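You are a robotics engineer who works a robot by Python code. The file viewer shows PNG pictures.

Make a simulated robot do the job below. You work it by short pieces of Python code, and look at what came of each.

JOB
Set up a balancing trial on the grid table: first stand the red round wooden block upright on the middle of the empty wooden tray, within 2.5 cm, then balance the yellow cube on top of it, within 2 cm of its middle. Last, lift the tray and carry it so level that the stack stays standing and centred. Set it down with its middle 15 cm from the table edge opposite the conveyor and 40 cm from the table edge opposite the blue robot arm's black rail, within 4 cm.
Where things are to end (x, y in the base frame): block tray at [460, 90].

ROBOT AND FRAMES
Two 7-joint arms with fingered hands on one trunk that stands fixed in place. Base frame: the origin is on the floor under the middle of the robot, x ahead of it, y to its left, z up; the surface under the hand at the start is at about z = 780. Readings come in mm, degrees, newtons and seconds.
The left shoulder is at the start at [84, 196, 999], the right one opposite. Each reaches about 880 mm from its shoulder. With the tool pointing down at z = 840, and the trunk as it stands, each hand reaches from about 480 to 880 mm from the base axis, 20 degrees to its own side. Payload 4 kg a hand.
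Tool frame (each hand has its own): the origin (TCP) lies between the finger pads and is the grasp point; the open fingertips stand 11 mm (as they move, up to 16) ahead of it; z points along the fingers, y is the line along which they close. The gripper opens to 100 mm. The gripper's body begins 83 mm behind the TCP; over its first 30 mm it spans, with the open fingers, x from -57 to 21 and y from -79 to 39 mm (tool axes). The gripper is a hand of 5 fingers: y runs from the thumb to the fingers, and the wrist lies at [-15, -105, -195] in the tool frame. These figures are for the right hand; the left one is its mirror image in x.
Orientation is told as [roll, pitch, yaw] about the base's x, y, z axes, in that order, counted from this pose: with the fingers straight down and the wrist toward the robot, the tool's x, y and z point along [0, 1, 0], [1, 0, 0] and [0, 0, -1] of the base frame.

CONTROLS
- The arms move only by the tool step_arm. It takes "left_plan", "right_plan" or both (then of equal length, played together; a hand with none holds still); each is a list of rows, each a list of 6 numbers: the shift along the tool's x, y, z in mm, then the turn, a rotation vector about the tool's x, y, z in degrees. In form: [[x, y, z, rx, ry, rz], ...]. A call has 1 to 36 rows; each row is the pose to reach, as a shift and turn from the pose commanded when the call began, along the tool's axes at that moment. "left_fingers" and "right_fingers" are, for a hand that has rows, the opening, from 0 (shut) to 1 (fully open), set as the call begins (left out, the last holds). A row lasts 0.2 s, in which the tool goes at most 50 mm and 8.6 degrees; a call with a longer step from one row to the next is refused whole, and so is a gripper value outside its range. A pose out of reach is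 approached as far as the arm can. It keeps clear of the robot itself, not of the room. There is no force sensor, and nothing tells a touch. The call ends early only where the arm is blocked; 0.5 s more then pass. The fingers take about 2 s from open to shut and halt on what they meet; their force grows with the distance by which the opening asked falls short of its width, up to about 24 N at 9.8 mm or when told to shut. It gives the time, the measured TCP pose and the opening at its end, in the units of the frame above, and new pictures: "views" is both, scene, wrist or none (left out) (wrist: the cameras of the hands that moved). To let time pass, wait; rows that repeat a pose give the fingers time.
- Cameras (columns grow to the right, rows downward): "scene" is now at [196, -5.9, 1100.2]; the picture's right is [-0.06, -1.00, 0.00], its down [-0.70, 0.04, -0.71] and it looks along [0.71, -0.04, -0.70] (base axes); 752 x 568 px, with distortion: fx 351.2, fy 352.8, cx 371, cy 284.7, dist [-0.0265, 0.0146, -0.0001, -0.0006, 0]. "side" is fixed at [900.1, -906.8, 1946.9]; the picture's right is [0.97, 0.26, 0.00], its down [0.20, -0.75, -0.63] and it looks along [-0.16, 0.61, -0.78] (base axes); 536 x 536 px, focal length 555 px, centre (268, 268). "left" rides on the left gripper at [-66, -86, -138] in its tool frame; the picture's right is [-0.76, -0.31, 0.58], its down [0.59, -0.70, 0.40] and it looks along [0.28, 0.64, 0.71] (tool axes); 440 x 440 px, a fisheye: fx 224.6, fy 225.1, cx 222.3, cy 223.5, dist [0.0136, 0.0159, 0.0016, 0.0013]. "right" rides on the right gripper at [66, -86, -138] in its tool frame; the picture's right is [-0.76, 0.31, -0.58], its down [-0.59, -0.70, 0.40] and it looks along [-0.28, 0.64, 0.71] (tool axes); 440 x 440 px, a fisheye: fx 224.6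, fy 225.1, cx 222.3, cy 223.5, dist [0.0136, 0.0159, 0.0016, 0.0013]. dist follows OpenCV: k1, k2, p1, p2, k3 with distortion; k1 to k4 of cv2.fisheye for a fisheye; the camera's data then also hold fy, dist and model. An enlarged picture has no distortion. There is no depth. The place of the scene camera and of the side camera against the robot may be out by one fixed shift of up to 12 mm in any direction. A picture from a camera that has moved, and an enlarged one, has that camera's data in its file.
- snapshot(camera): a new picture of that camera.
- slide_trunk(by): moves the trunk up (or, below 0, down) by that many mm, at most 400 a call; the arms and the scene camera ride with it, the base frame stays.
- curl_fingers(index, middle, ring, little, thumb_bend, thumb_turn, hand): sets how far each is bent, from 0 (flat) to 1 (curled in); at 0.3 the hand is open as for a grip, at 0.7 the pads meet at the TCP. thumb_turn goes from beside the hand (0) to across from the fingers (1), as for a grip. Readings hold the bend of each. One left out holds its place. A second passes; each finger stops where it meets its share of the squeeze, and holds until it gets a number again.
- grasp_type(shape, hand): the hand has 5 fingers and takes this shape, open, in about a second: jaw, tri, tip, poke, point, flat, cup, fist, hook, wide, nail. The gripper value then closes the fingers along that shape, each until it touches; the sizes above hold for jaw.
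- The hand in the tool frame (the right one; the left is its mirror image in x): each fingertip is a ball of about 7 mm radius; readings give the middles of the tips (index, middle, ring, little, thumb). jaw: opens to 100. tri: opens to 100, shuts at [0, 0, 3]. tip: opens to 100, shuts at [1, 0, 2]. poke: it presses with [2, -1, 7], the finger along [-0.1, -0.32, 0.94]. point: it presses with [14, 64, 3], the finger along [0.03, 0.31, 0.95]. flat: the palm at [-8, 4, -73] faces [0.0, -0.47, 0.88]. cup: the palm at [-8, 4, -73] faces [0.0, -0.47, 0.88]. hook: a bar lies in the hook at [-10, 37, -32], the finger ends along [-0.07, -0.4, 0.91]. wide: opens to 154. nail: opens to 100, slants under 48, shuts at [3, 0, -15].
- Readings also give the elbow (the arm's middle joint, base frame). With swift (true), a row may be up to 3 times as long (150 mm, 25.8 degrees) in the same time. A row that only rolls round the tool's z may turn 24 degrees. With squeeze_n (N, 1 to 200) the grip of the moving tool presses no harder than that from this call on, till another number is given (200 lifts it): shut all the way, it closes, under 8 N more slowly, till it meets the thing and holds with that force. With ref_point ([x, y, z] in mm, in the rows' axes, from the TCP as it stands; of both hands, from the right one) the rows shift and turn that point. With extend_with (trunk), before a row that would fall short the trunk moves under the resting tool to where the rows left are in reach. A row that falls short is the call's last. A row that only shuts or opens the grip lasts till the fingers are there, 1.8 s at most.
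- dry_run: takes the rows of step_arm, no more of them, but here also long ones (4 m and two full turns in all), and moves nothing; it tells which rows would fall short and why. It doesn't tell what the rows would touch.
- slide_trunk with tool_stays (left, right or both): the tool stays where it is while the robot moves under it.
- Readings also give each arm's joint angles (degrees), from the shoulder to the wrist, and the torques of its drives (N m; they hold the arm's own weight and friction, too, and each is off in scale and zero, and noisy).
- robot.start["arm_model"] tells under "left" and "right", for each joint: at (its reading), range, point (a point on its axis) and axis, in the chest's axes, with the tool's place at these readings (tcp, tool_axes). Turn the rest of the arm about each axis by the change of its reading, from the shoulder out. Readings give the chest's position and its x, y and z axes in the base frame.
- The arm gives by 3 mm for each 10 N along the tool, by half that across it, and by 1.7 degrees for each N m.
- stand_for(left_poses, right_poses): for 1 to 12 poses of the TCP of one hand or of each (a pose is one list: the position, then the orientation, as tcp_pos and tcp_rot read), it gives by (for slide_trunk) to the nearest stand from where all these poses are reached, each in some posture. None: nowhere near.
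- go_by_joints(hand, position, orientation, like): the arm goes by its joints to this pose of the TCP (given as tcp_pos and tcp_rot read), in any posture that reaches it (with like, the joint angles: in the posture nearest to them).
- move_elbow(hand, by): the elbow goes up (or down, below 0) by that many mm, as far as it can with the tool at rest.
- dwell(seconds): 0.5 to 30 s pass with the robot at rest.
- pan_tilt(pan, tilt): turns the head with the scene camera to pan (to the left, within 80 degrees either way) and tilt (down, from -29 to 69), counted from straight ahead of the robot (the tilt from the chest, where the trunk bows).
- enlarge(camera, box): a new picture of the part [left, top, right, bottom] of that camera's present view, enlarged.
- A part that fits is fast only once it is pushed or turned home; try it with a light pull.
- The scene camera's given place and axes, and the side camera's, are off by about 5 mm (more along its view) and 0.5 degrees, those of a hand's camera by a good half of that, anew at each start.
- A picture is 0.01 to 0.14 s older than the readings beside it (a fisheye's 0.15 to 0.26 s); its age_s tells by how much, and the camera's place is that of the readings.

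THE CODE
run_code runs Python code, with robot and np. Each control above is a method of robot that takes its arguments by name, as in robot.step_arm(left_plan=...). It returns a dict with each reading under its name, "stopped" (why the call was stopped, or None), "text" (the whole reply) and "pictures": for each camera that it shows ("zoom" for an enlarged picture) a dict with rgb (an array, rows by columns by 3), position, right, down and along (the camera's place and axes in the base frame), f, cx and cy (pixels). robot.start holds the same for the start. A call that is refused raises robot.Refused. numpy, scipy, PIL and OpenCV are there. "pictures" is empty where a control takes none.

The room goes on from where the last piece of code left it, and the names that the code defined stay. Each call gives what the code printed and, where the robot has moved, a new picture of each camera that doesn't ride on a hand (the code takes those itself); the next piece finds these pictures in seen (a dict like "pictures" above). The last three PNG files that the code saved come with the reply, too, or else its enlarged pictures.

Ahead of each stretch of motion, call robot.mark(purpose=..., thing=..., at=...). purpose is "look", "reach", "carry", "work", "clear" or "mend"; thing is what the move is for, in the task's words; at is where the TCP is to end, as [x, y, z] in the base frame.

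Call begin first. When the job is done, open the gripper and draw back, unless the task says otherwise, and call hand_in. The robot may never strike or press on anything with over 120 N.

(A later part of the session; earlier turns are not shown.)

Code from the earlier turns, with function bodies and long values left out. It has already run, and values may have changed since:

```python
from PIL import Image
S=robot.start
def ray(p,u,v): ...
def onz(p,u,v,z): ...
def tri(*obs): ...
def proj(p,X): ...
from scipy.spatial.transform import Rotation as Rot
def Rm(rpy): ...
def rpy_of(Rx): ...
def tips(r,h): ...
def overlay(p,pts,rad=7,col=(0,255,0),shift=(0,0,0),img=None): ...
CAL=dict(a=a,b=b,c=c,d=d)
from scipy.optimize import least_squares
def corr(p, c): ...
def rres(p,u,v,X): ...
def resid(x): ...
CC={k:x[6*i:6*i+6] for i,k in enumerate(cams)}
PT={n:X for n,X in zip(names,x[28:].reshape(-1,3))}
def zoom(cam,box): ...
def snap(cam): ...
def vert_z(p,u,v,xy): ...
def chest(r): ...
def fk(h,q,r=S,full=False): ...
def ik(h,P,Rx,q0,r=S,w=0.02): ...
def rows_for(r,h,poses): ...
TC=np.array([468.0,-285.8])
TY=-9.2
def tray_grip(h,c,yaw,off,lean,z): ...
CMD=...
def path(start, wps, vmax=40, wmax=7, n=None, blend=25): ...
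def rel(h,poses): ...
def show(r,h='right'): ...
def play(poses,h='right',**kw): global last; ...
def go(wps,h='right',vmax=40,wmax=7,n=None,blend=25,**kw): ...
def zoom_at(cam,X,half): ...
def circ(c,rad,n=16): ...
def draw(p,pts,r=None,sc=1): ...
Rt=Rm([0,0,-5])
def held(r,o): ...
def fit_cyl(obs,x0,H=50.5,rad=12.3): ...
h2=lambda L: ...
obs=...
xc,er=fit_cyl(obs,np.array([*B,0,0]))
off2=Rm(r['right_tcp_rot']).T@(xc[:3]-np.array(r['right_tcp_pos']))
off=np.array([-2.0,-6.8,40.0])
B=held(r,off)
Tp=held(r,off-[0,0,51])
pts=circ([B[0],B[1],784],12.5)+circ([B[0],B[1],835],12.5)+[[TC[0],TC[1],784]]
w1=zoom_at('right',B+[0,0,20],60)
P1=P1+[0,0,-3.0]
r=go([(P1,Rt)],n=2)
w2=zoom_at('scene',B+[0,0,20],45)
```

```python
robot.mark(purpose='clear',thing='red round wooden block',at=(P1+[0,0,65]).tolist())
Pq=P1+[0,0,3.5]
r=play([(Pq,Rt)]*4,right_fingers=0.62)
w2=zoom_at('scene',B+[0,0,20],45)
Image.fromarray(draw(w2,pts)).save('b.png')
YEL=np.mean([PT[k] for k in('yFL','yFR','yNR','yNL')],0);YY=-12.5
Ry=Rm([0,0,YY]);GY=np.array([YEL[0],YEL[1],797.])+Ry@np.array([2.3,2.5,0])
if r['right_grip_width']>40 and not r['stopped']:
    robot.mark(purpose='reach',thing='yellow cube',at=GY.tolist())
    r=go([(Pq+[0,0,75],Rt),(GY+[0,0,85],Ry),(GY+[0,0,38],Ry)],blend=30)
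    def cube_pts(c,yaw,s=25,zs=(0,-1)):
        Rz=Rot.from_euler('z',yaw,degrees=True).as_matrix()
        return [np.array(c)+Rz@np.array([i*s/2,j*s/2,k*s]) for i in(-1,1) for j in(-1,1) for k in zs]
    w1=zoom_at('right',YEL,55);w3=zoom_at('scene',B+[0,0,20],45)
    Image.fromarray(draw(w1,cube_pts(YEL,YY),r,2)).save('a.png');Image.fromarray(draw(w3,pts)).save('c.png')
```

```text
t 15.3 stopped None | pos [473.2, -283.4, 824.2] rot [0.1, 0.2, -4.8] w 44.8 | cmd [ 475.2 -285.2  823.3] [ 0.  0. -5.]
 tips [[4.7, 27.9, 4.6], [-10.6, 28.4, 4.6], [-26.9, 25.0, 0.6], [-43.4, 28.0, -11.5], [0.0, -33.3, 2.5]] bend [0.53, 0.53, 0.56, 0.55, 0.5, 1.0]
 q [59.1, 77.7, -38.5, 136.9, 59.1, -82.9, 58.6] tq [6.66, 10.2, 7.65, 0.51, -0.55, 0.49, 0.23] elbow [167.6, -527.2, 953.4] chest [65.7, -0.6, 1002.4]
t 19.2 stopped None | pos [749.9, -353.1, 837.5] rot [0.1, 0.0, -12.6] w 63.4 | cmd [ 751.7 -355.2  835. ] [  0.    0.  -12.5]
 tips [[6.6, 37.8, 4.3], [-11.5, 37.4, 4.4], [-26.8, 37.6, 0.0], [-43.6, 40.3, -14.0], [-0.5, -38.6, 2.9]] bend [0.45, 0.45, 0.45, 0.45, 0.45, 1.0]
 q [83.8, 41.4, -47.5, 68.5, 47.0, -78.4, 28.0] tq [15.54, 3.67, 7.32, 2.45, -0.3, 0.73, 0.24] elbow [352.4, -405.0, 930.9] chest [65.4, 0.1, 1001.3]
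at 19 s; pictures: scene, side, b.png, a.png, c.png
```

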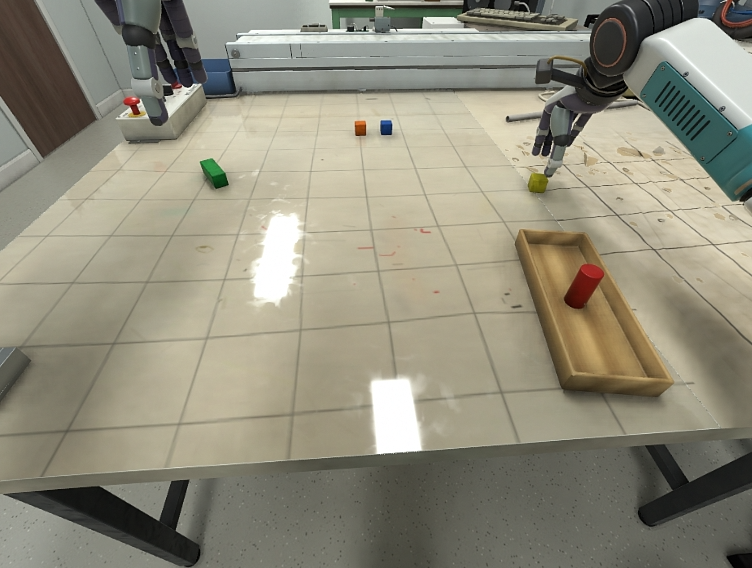

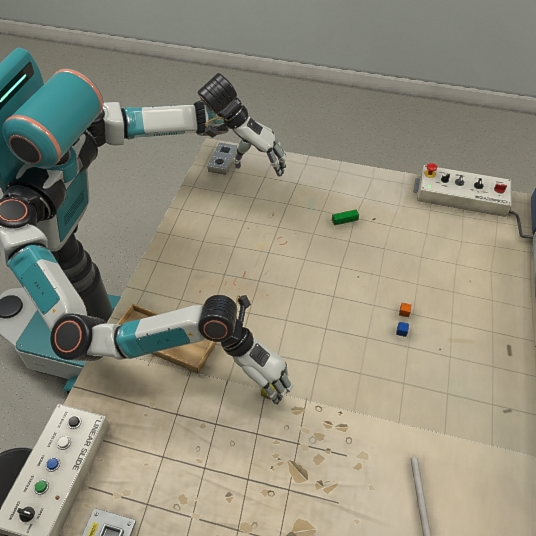

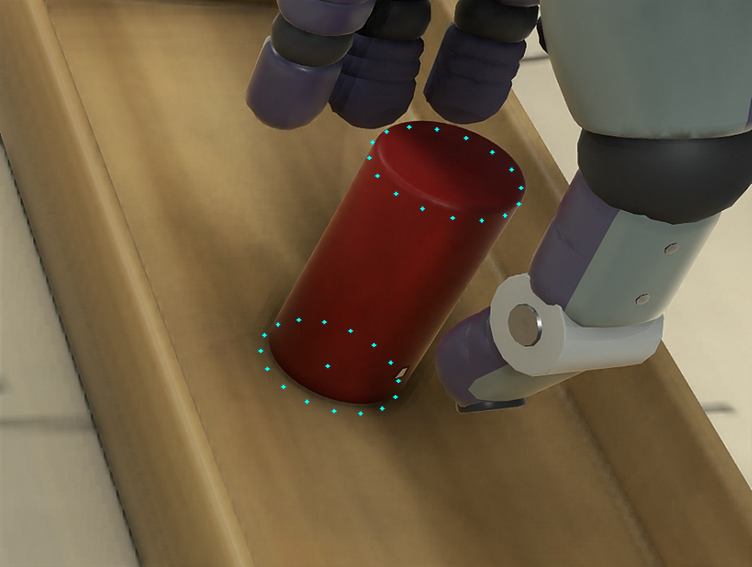

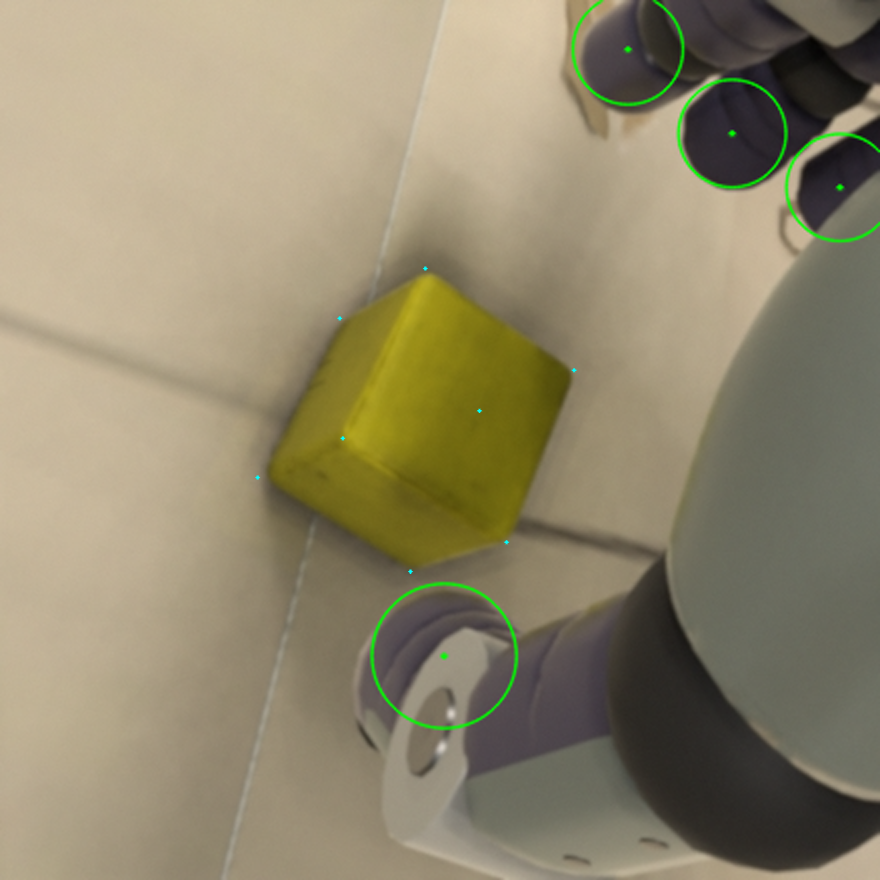

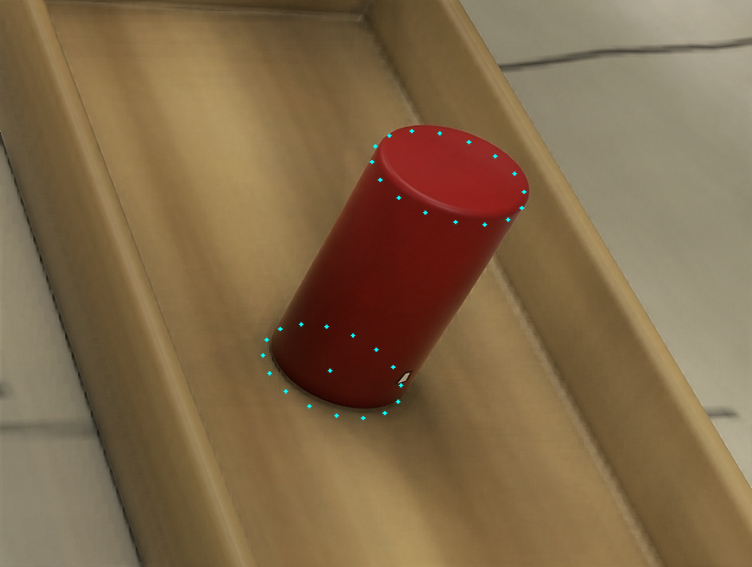

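```python
G2=GY+np.array([1.8,-1.8,-1.5])
r=go([(G2,Ry)],n=4)
r=play([CMD['right']],right_fingers=0.0,squeeze_n=7)
w1=zoom_at('right',YEL,55);w2=zoom_at('scene',YEL,30)
Image.fromarray(draw(w1,cube_pts(YEL,YY),r,2)).save('a.png');Image.fromarray(draw(w2,cube_pts(YEL,YY),r)).save('b.png')
```

```text
t 20.3 stopped None | pos [752.5, -356.4, 799.2] rot [0.1, 0.1, -12.6] w 63.4 | cmd [ 753.5 -357.   795.5] [  0.    0.  -12.5]
 tips [[6.6, 37.8, 4.3], [-11.5, 37.4, 4.4], [-26.8, 37.6, 0.0], [-43.6, 40.3, -14.0], [-0.5, -38.6, 2.9]] bend [0.45, 0.45, 0.45, 0.45, 0.45, 1.0]
 q [80.0, 41.4, -47.5, 67.8, 45.9, -74.4, 28.3] tq [14.88, 4.57, 7.5, 3.02, -0.3, 0.72, 0.3] elbow [344.9, -404.7, 910.0] chest [65.5, -0.0, 1001.2]
t 22.6 stopped None | pos [752.2, -356.1, 799.6] rot [0.1, 0.0, -12.6] w 25.7 | cmd [ 753.5 -357.   795.5] [  0.    0.  -12.5]
 tips [[5.9, 28.2, 3.9], [-11.1, 15.2, 4.7], [-27.1, 6.9, -0.3], [-42.1, 16.0, -11.5], [-0.5, -23.2, 4.1]] bend [0.52, 0.64, 0.7, 0.65, 0.59, 1.0]
 q [79.9, 41.4, -47.5, 68.0, 45.8, -74.4, 28.4] tq [14.46, 4.97, 7.28, 2.78, -0.23, 0.58, 0.28] elbow [345.6, -408.8, 913.8] chest [65.4, 0.1, 1001.2]
at 23 s; pictures: scene, side, a.png, b.png
```

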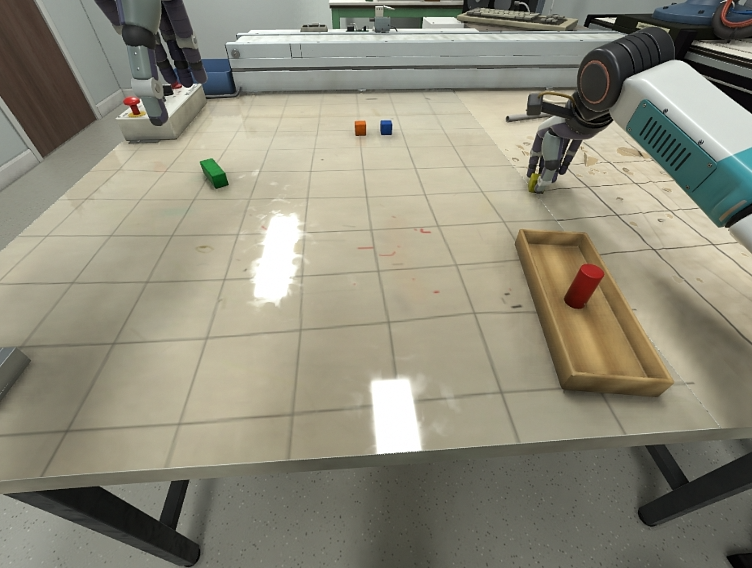

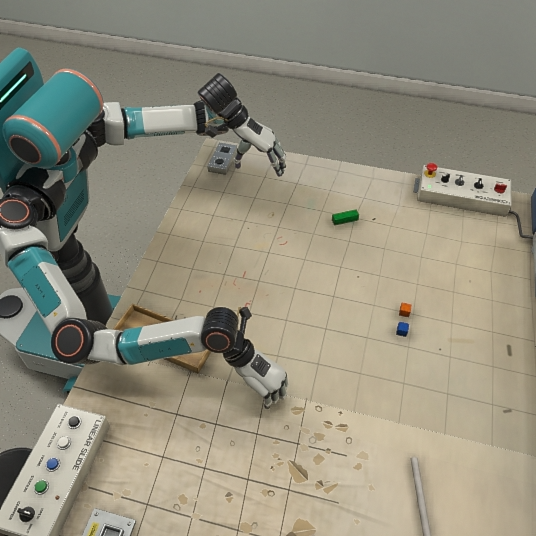

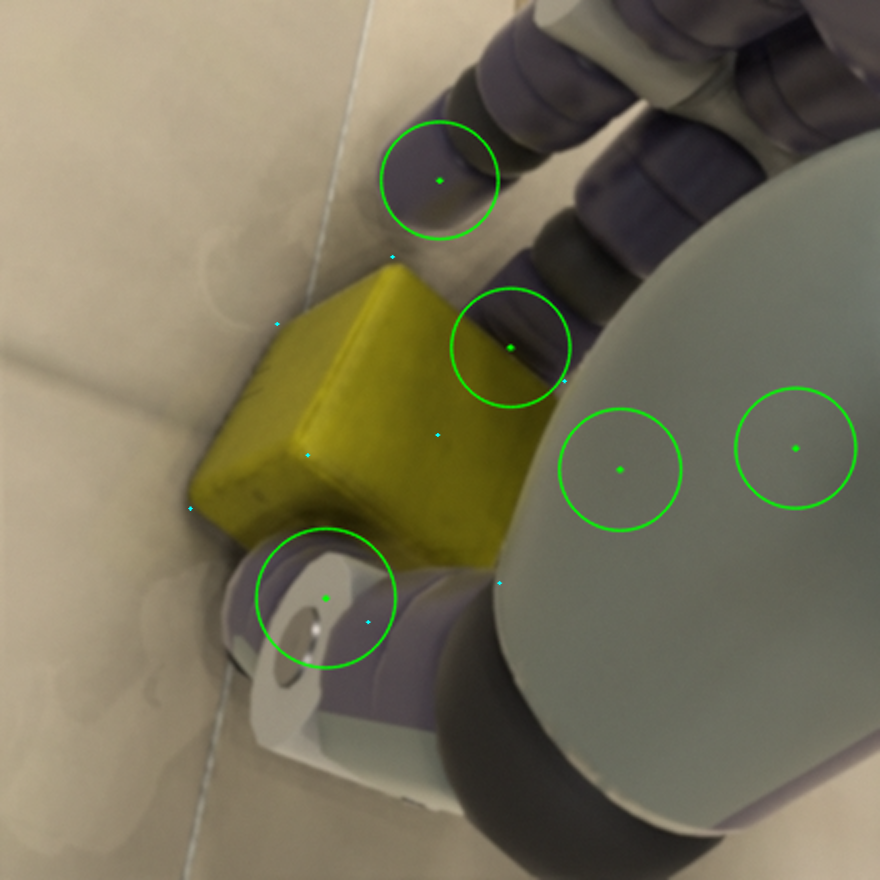

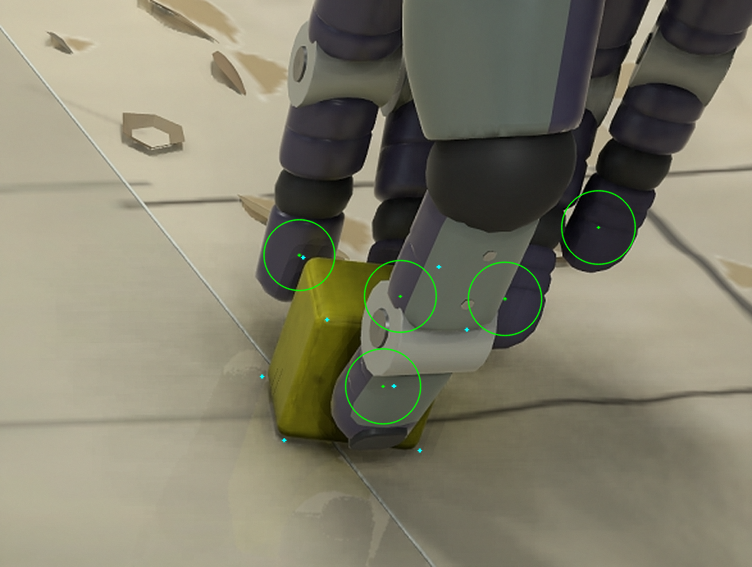

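```python
q=robot.snapshot(camera='right');print(q['text'])
w1=zoom_at('right',YEL,55)
Image.fromarray(draw(w1,cube_pts(YEL,YY),r,2)).save('a.png')
```

```text
taken
at 23 s; pictures: a.png
```

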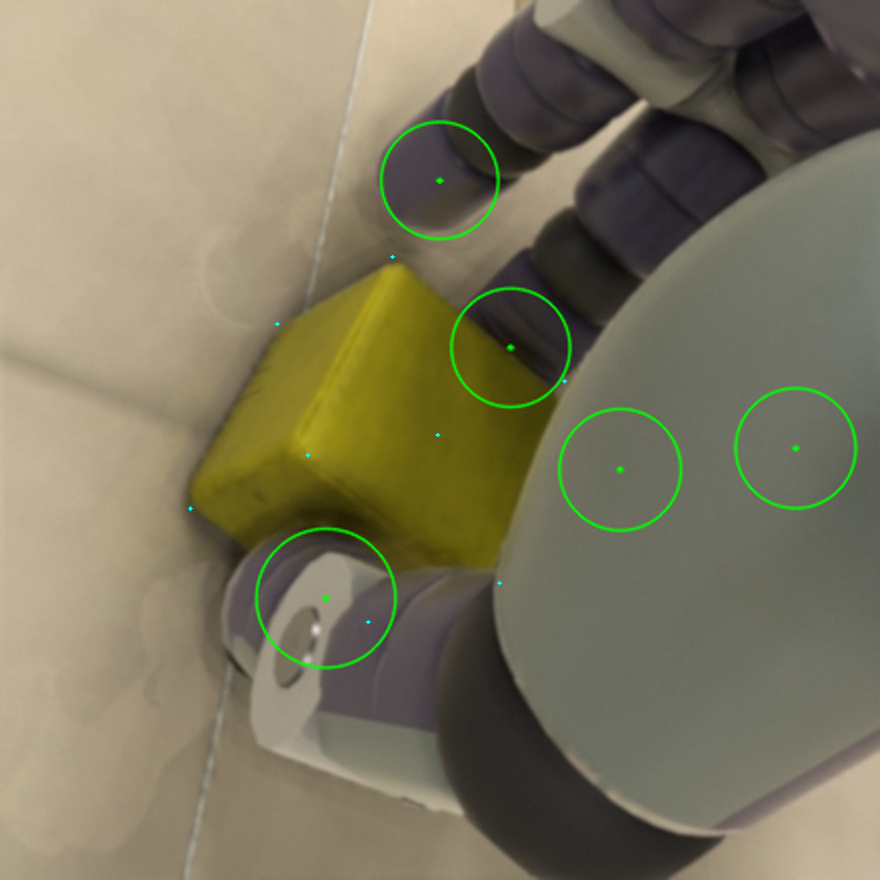

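```python
r=play([CMD['right']],right_fingers=0.0,squeeze_n=11)
w1=zoom_at('right',YEL,55)
Image.fromarray(draw(w1,cube_pts(YEL,YY),r,2)).save('a.png')
```

```text
t 23.3 stopped None | pos [751.8, -355.0, 797.8] rot [0.1, 0.1, -12.6] w 19.9 | cmd [ 753.5 -357.   795.5] [  0.    0.  -12.5]
 tips [[5.9, 17.5, 3.6], [-11.1, 15.2, 4.7], [-27.0, 4.1, -0.4], [-42.3, 6.8, -12.1], [-0.5, -23.2, 4.1]] bend [0.62, 0.64, 0.71, 0.72, 0.59, 1.0]
 q [79.9, 41.5, -47.5, 68.1, 45.8, -74.4, 28.4] tq [14.64, 4.7, 6.96, 2.76, -0.18, 0.56, 0.24] elbow [345.2, -406.3, 912.2] chest [65.4, 0.1, 1001.2]
at 23 s; pictures: scene, side, a.png
```

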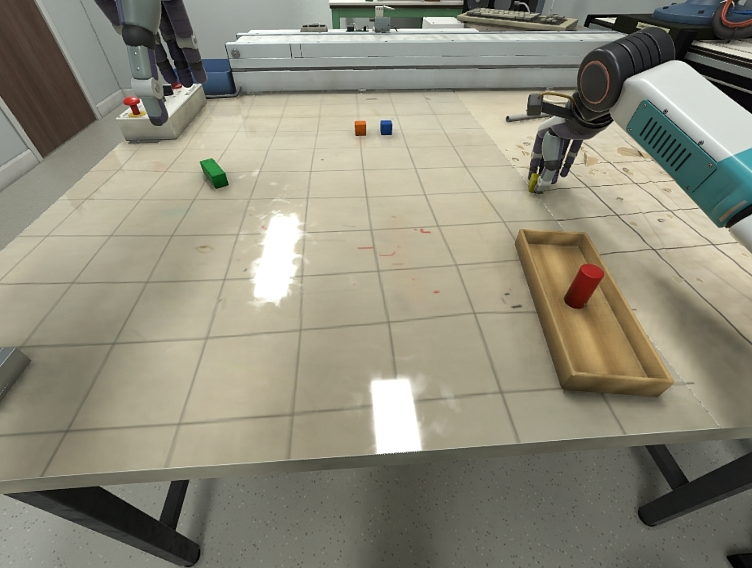

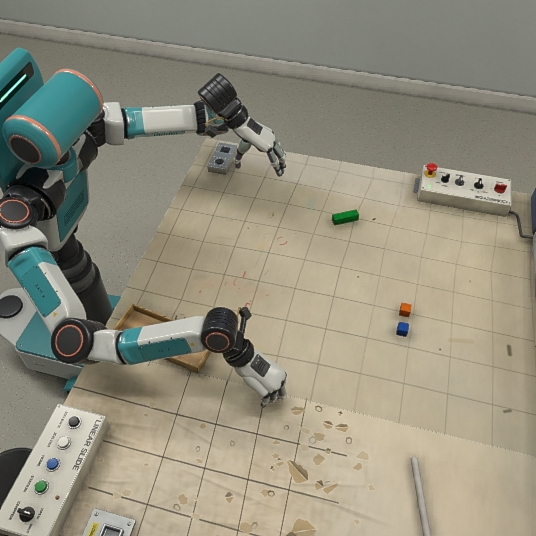

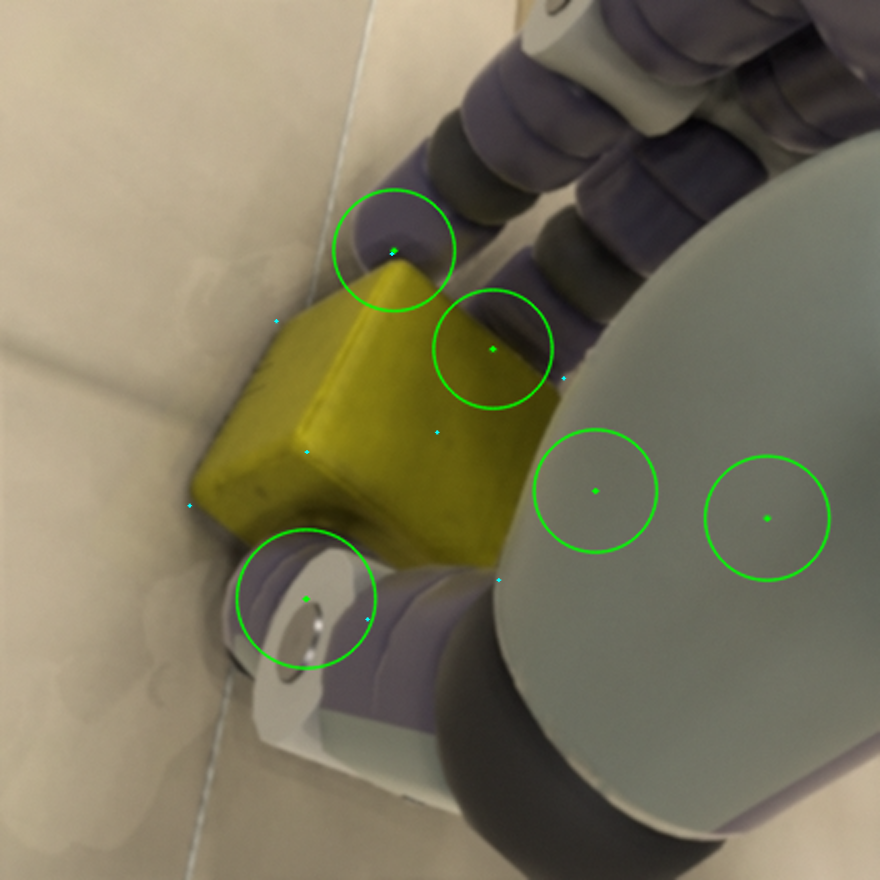

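```python
print([onz(w3,453,171,z) for z in(835,836.5,838)])
CT=onz(w3,453,171,836.5)
Rc_=Rm([0,0,TY+90]);offc=np.array([-2.5,-3.8,18.5])
P2=CT-Rc_@offc;print(P2)
ps=path(CMD['right'],[(G2+[0,0,100],Ry),(P2+[0,0,48],Rc_),(P2+[0,0,13],Rc_)],blend=30,vmax=42,wmax=8)
dr=robot.dry_run(right_plan=rel('right',ps));print(len(ps),dr['text'])
if dr['text'].startswith('every row'):
    robot.mark(purpose='carry',thing='yellow cube',at=P2.tolist())
    r=play(ps)
    Cb=held(r,offc);print(Cb)
    pts=circ(CT,12.3)+cube_pts(Cb+[0,0,25],TY)
    w1=zoom_at('right',CT+[0,0,10],60);w2=zoom_at('scene',CT+[0,0,5],50);w3=zoom_at('side',CT+[0,0,5],30)
    Image.fromarray(draw(w1,pts,None,2)).save('a.png');Image.fromarray(draw(w2,pts)).save('b.png');Image.fromarray(draw(w3,pts)).save('c.png')
```

```text
[array([ 469.4 , -287.94,  835.  ]), array([ 467.84, -286.39,  836.5 ]), array([ 466.27, -284.85,  838.  ])]
[ 465.97 -282.24  855.  ]
23 every row is in reach
right fingertips at the last pose, as now bent (base frame): [[462.0, -262.0, 866.0], [478.0, -268.0, 866.0], [492.0, -282.0, 870.0], [508.0, -281.0, 882.0], [461.0, -305.0, 866.0]]
t 28.4 stopped None | pos [466.1, -282.0, 871.2] rot [0.0, 0.0, 80.9] w 16.1 | cmd [ 466.  -282.2  868. ] [ 0.   0.  80.8]
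 tips [[6.4, 14.7, 4.0], [-11.0, 14.1, 4.7], [-27.0, 7.7, 0.2], [-43.1, 9.6, -10.7], [-0.9, -21.1, 3.9]] bend [0.65, 0.64, 0.7, 0.69, 0.61, 1.0]
 q [61.2, 69.1, -27.7, 109.6, 111.3, -89.8, -43.1] tq [8.57, 10.56, 7.99, 1.02, 0.62, 0.53, 0.28] elbow [202.4, -513.7, 929.6] chest [66.0, -0.1, 1002.8]
[ 467.97 -286.15  852.7 ]
at 28 s; pictures: scene, side, a.png, b.png, c.png
```

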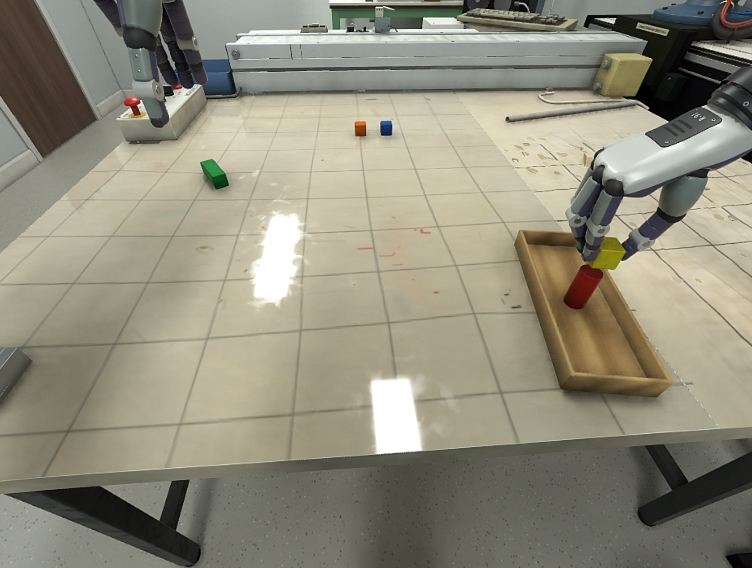

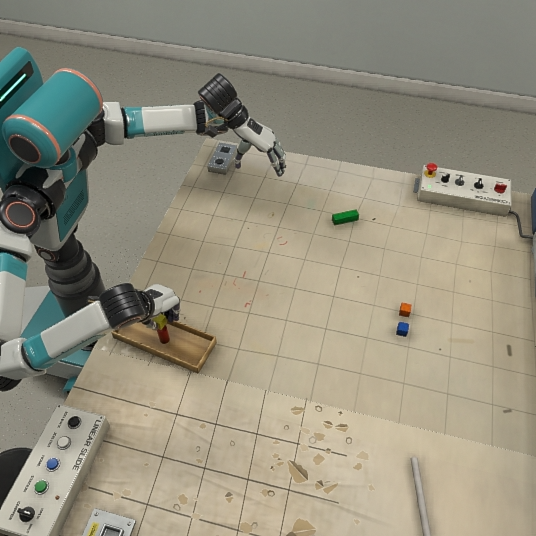

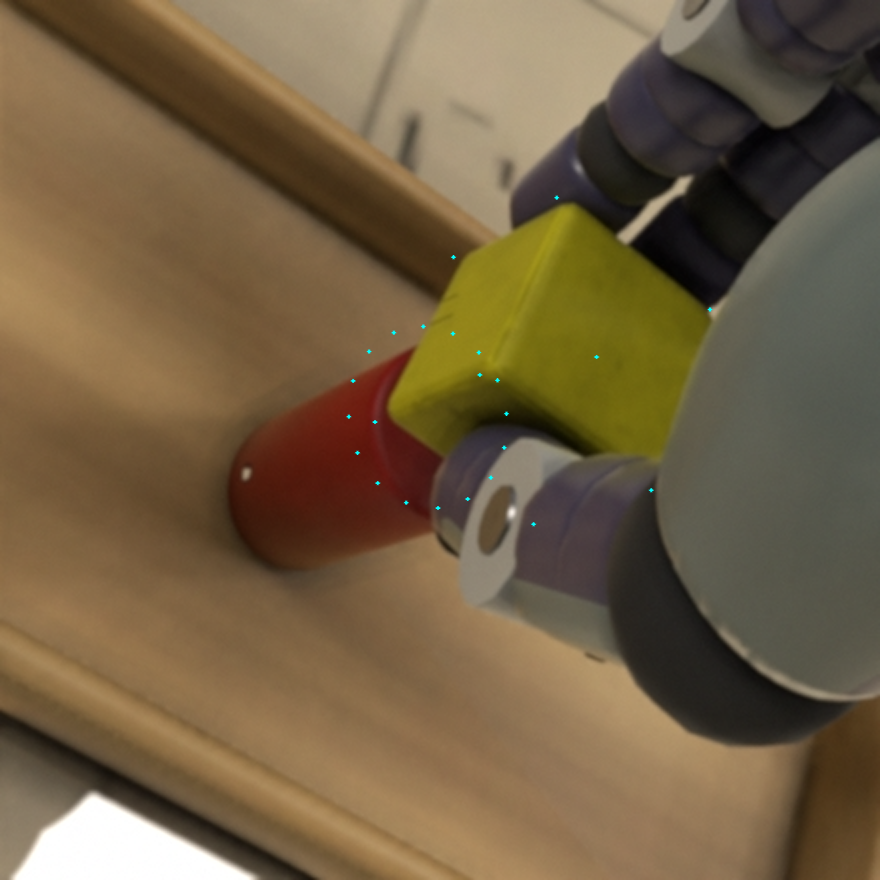

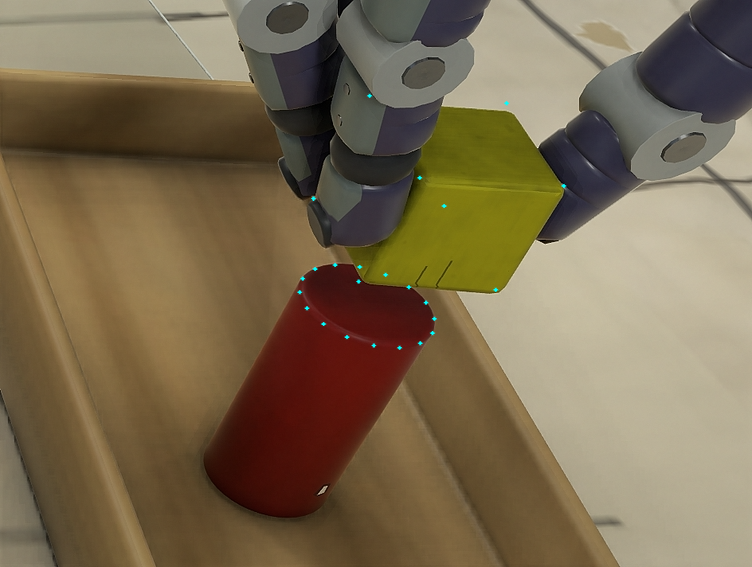

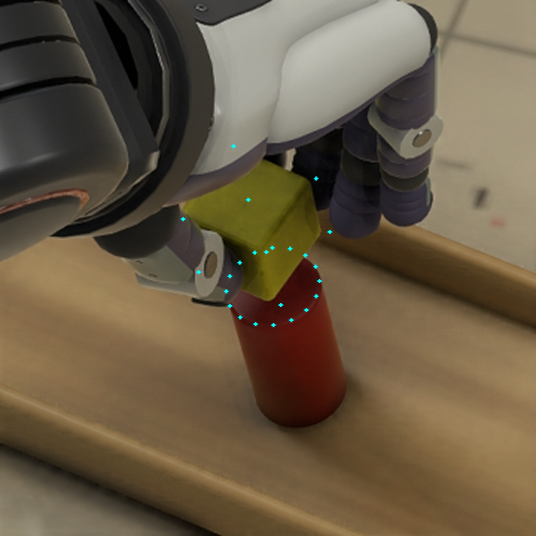

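```python
def fit_cube(obs,x0,s=23.9):
    def fn(x):
        Rx=Rot.from_euler('xyz',x[3:],degrees=True).as_matrix();r=[]
        for p,uv,sg in obs: r+=list(rres(p,uv[0],uv[1],x[:3]+Rx@(np.array(sg)*s/2)))
        return r
    so=least_squares(fn,x0);return so.x,np.abs(so.fun).max()
oS=[(w2,(514,112),(1,-1,1)),(w2,(563,187),(-1,-1,1)),(w2,(497,292),(-1,-1,-1)),(w2,(362,282),(-1,1,-1))]
oD=[(w3,(309,178),(1,1,1)),(w3,(256,251),(1,-1,1)),(w3,(270,300),(1,-1,-1)),(w3,(321,231),(1,1,-1)),(w3,(184,207),(-1,-1,1))]
oH=[(w1,(284,102),(-1,1,1)),(w1,(493/2,363/2),(-1,-1,1)),(w1,(389/2,411/2),(-1,-1,-1)),(w1,(465/2,257/2),(-1,1,-1))]
x0=np.array([*(Cb+[0,0,12.5]),0,0,TY])
print('cube S+D',fit_cube(oS+oD,x0));print('cube all',fit_cube(oS+oD+oH,x0));print('cube H+D',fit_cube(oD+oH,x0))
cS=[('top',w2,[(301,283),(315,268),(340,264),(425,300),(436,325),(400,348),(350,337)]),('bot',w2,[(204,462),(215,490),(250,512),(290,518),(320,511)]),('side',w2,[(225,421),(285,312),(345,474),(410,372)])]
cD=[('top',w3,[(322,285),(305,314),(272,325),(245,319)]),('bot',w3,[(346,390),(335,414),(298,427),(265,414)]),('side',w3,[(333,330),(342,368),(240,345),(252,387)])]
cH=[('top',w1,h2([(378,410),(390,380),(382,455),(410,500)])),('bot',w1,h2([(228,490),(238,535),(285,569),(240,445)])),('side',w1,h2([(300,405),(380,365),(350,555),(420,534)]))]
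x1=np.array([CT[0],CT[1],785.5,0,0])
print('cyl S+D',fit_cyl(cS+cD,x1));print('cyl all',fit_cyl(cS+cD+cH,x1));print('cyl H+D',fit_cyl(cD+cH,x1))
```

```text
cube S+D (array([ 466.22, -285.71,  865.76,   -0.85,    1.53,  -12.73]), np.float64(1.094437050427132))
cube all (array([ 467.06, -286.22,  866.21,   -0.67,    0.95,  -12.85]), np.float64(1.5788964771471399))
cube H+D (array([ 467.42, -287.11,  868.19,   -1.05,    1.01,  -12.5 ]), np.float64(1.0793499417010253))
cyl S+D (array([ 468.09, -287.06,  785.66,   -0.21,    0.48]), np.float64(1.3698596521516073))
cyl all (array([ 469.03, -287.71,  785.6 ,   -0.81,    0.82]), np.float64(2.8560585829461154))
cyl H+D (array([ 469.84, -289.02,  789.9 ,   -0.84,    0.74]), np.float64(1.1915466601454732))
at 28 s; pictures: none, as the robot has not moved
```

```python
Pc=CMD['right'][0].copy();P3=Pc+np.array([2.6,-1.2,-16.0])
r=go([(P3+[0,0,8],Rc_),(P3,Rc_)],n=6,blend=2)
CT=np.array([468.4,-286.9,836.2])
pts=circ(CT,12.3)+cube_pts(CT+[0,0,24.5],-12.7,24)
w1=zoom_at('right',CT+[0,0,10],60);w2=zoom_at('scene',CT+[0,0,5],40);w3=zoom_at('side',CT+[0,0,5],25)
Image.fromarray(draw(w1,pts,None,2)).save('a.png');Image.fromarray(draw(w2,pts)).save('b.png');Image.fromarray(draw(w3,pts)).save('c.png')
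```

```text
t 30.0 stopped None | pos [467.9, -282.5, 855.7] rot [0.0, 0.0, 80.9] w 14.6 | cmd [ 468.6 -283.4  852. ] [ 0.   0.  80.8]
 tips [[6.6, 15.0, 4.2], [-11.0, 14.1, 4.7], [-27.0, 7.7, 0.2], [-43.1, 9.6, -10.7], [0.2, -21.0, 4.5]] bend [0.63, 0.64, 0.7, 0.69, 0.61, 1.0]
 q [58.8, 69.5, -27.9, 109.7, 110.4, -88.0, -44.7] tq [8.14, 9.9, 7.49, 0.82, 0.57, 0.36, 0.25] elbow [200.8, -514.4, 927.8] chest [65.9, -0.1, 1002.9]
at 30 s; pictures: scene, side, a.png, b.png, c.png
```

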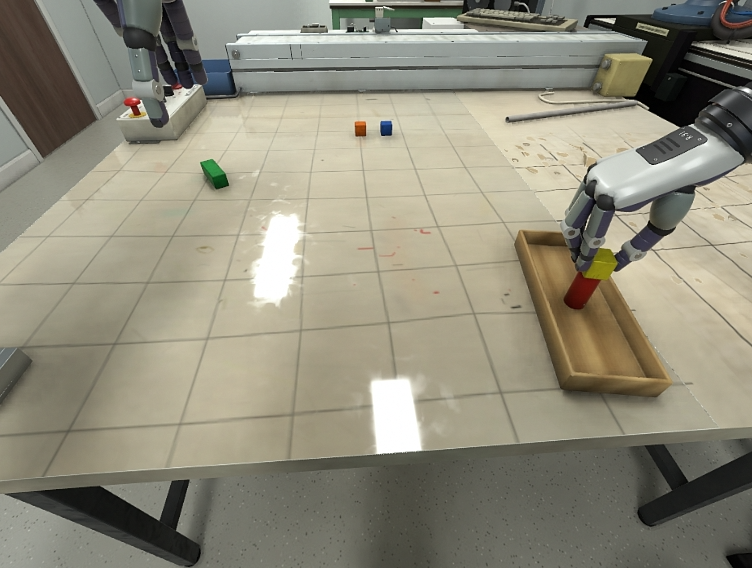

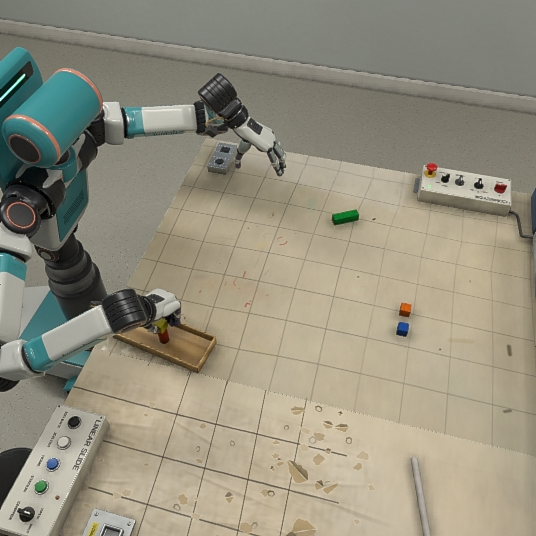

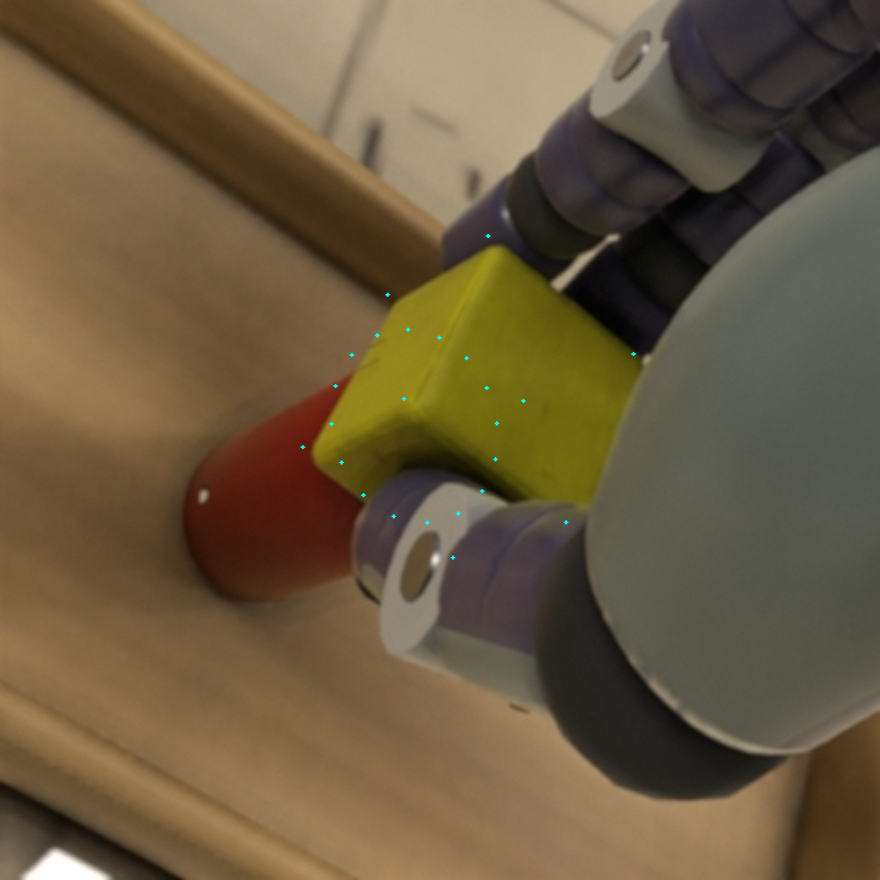

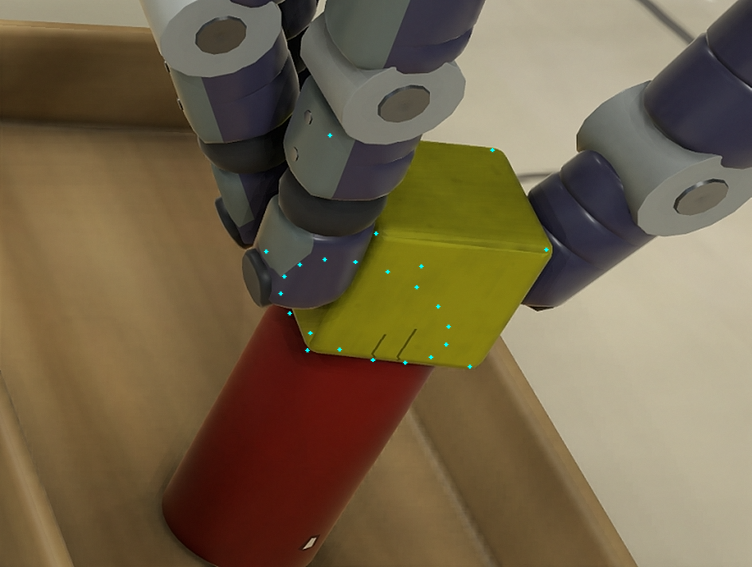

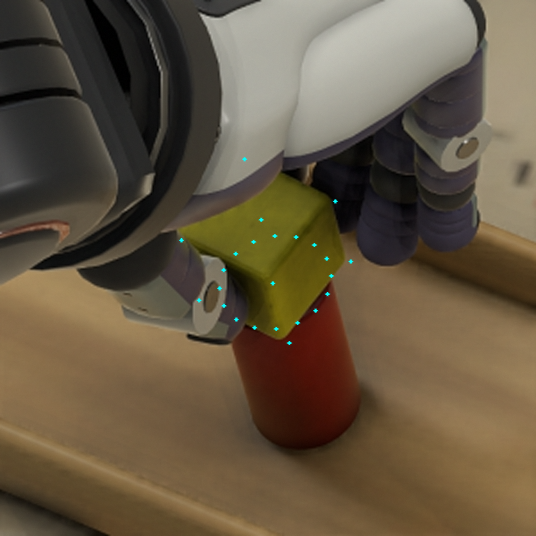

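```python
robot.mark(purpose='clear',thing='yellow cube',at=P3.tolist())
r=play([CMD['right']],right_fingers=0.55)
w1=zoom_at('right',CT+[0,0,10],60);w2=zoom_at('scene',CT+[0,0,5],50);w3=zoom_at('side',CT+[0,0,5],25)
Image.fromarray(draw(w1,pts,None,2)).save('a.png');Image.fromarray(draw(w2,pts)).save('b.png');Image.fromarray(draw(w3,pts)).save('c.png')
```

```text
t 31.6 stopped None | pos [467.8, -282.5, 855.2] rot [0.0, 0.0, 80.9] w 55.8 | cmd [ 468.6 -283.4  852. ] [ 0.   0.  80.8]
 tips [[5.6, 34.6, 3.8], [-11.3, 35.1, 4.2], [-27.3, 34.8, -0.7], [-42.9, 35.1, -12.4], [-0.2, -34.4, 3.2]] bend [0.48, 0.48, 0.48, 0.48, 0.48, 1.0]
 q [58.8, 69.5, -27.9, 109.7, 110.4, -88.0, -44.7] tq [8.37, 10.9, 8.06, 1.01, 0.67, 0.57, 0.26] elbow [200.8, -514.4, 927.8] chest [65.9, -0.2, 1002.8]
at 32 s; pictures: scene, side, a.png, b.png, c.png
```

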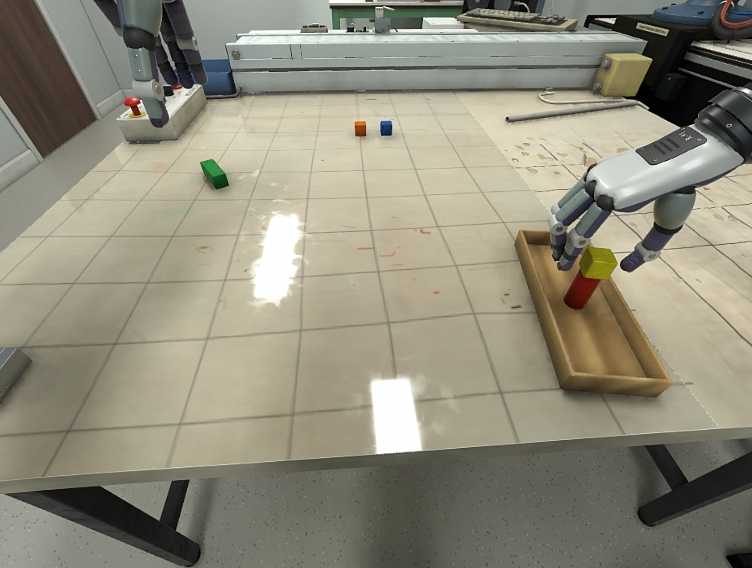

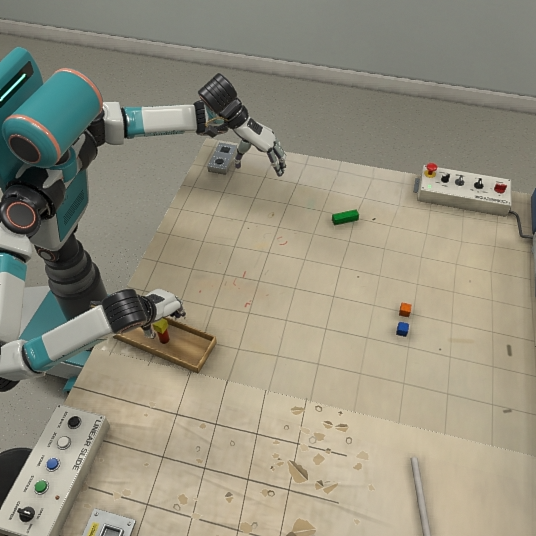

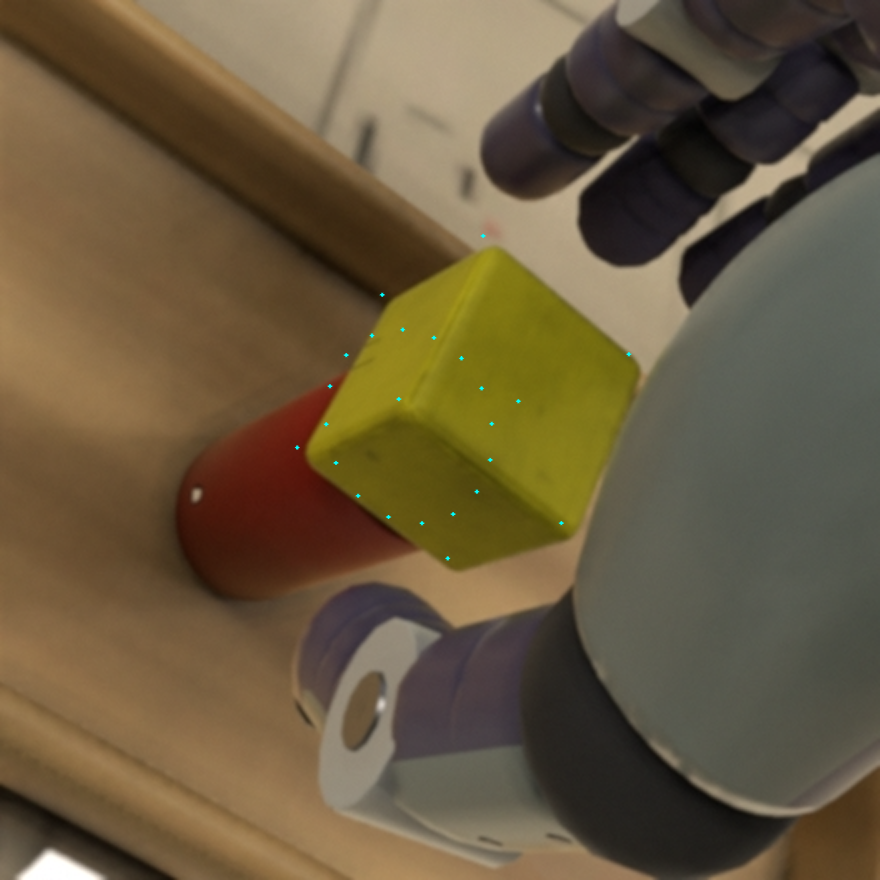

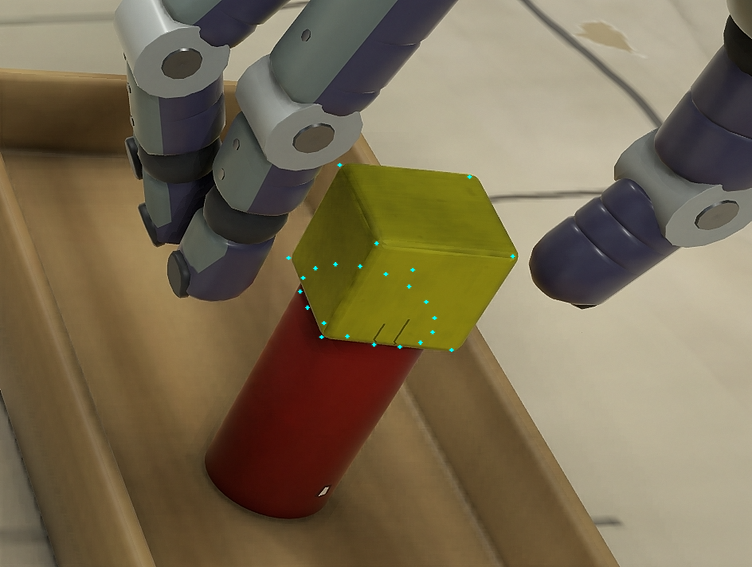

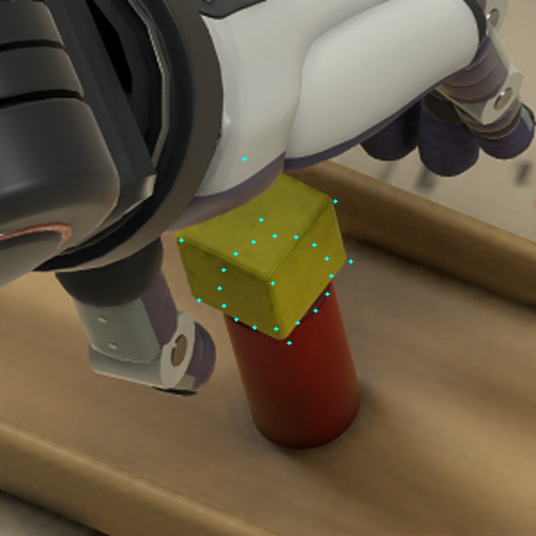

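```python
def on_tool_x(p,u,v,rr_,h,xt):
    o,dv=ray(p,u,v);Rx=Rm(rr_[h+'_tcp_rot']);P=np.array(rr_[h+'_tcp_pos'])
    ol=Rx.T@(o-P);dl=Rx.T@dv;return ol+dl*(xt-ol[0])/dl[0]
cc=corr(CAL['c'],CC['side'])
for uv in [(197,155),(215,182),(245,212),(280,217),(300,215),(190,175),(165,208),(325,285),(120,270)]:
    print(uv,[on_tool_x(cc,*uv,S,'left',xt).round(0) for xt in(-15,-5,10)])
hs=zoom('scene',[530,110,752,310])
Rx=Rm(r['right_tcp_rot']);P=np.array(r['right_tcp_pos'])
g=[P+Rx@np.array([20,y,z]) for y in(-40,-20,0,20,40) for z in(-40,-60,-80,-100)]
Image.fromarray(draw(hs,g,None,1)).save('a.png')
```

```text
(197, 155) [array([-15., -15., -91.]), array([ -5., -18., -82.]), array([ 10., -22., -70.])]
(215, 182) [array([-15.,  -8., -79.]), array([ -5., -11., -71.]), array([ 10., -16., -59.])]
(245, 212) [array([-15.,   3., -68.]), array([ -5.,   0., -59.]), array([ 10.,  -4., -47.])]
(280, 217) [array([-15.,  17., -68.]), array([ -5.,  14., -60.]), array([ 10.,  10., -47.])]
(300, 215) [array([-15.,  24., -71.]), array([ -5.,  22., -62.]), array([ 10.,  18., -50.])]
(190, 175) [array([-15., -18., -81.]), array([ -5., -21., -72.]), array([ 10., -25., -60.])]
(165, 208) [array([-15., -28., -63.]), array([ -5., -31., -55.]), array([ 10., -36., -42.])]
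(325, 285) [array([-15.,  34., -40.]), array([ -5.,  32., -31.]), array([ 10.,  28., -18.])]
(120, 270) [array([-15., -47., -29.]), array([ -5., -50., -21.]), array([ 10., -55.,  -7.])]
at 32 s; pictures: a.png
```

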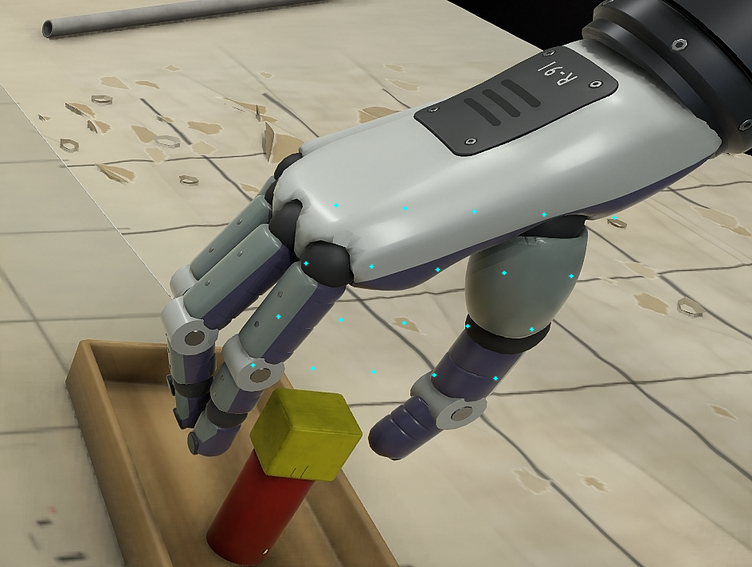

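```python
u_=np.array([np.cos(np.radians(TY)),np.sin(np.radians(TY)),0]);v_=np.array([-u_[1],u_[0],0])
PG,RG=tray_grip('right',TC,TY,26,15,797.0);PG=PG+1.5*v_
ps=path(CMD['right'],[(PG+[0,0,32],RG),(PG,RG)],n=10,blend=15)
dr=robot.dry_run(right_plan=rel('right',ps));print(dr['text'])
def tray_pts(c,yaw,z=780,L=238,W=94,H=28):
    Rz=Rot.from_euler('z',yaw,degrees=True).as_matrix()
    return [np.array([c[0],c[1],z])+Rz@np.array([i*L/2,j*W/2,k*H]) for i in(-1,1) for j in(-1,1) for k in(0,1)]
if dr['text'].startswith('every row'):
    robot.mark(purpose='reach',thing='wooden tray',at=PG.tolist())
    r=robot.grasp_type(shape='wide',hand='right');show(r)
    if r['right_grip_width']>125:
        r=play(ps,right_fingers=0.78)
        pts=tray_pts(TC,TY)+cube_pts(CT+[0,0,24.5],-12.7,24)
        w1=snap('right');w2=zoom('scene',[490,170,730,410]);w3=zoom_at('side',CT+[0,0,-20],60)
        Image.fromarray(draw(w1,pts,None,2)).save('a.png');Image.fromarray(draw(w2,pts,r,2)).save('b.png');Image.fromarray(draw(w3,pts,r,2)).save('c.png')
        print(tips(r,'right'))
```

```text
every row is in reach
right fingertips at the last pose, as now bent (base frame): [[491.0, -253.0, 796.0], [508.0, -254.0, 792.0], [524.0, -257.0, 792.0], [543.0, -259.0, 800.0], [486.0, -322.0, 796.0]]
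t 32.5 stopped None | pos [467.8, -282.5, 855.3] rot [0.0, 0.0, 80.9] w 151.3 | cmd [ 468.6 -283.4  852. ] [ 0.   0.  80.8]
 tips [[6.2, 79.9, -18.7], [-10.8, 81.2, -14.3], [-27.2, 78.8, -15.4], [-46.1, 72.2, -37.7], [-1.0, -83.9, -11.5]] bend [0.13, 0.15, 0.15, 0.02, 0.01, 1.0]
 q [58.8, 69.5, -27.9, 109.7, 110.4, -88.0, -44.7] tq [8.08, 10.2, 8.17, 1.09, 0.75, 0.61, 0.22] elbow [200.8, -514.4, 927.8] chest [65.9, -0.1, 1002.8]
t 35.0 stopped None | pos [492.6, -287.2, 799.1] rot [14.8, 0.2, 81.1] w 120.1 | cmd [ 493.9 -288.5  797. ] [15.   0.  80.8]
 tips [[5.7, 65.5, -6.9], [-11.5, 67.2, -2.0], [-26.8, 67.3, -5.8], [-42.9, 63.4, -28.2], [-0.1, -68.4, -2.6]] bend [0.25, 0.24, 0.24, 0.17, 0.0, 1.0]
 q [61.5, 59.2, -34.7, 93.1, 109.1, -97.5, -46.0] tq [10.62, 8.88, 7.68, 2.1, 0.8, 0.32, 0.2] elbow [244.0, -482.1, 889.8] chest [65.9, -0.1, 1002.8]
[[ 499.03 -221.88  807.  ]
 [ 514.49 -222.61  797.86]
 [ 530.07 -224.95  797.63]
 [ 550.51 -232.04  815.18]
 [ 482.77 -354.89  801.83]]
at 35 s; pictures: scene, side, a.png, b.png, c.png
```

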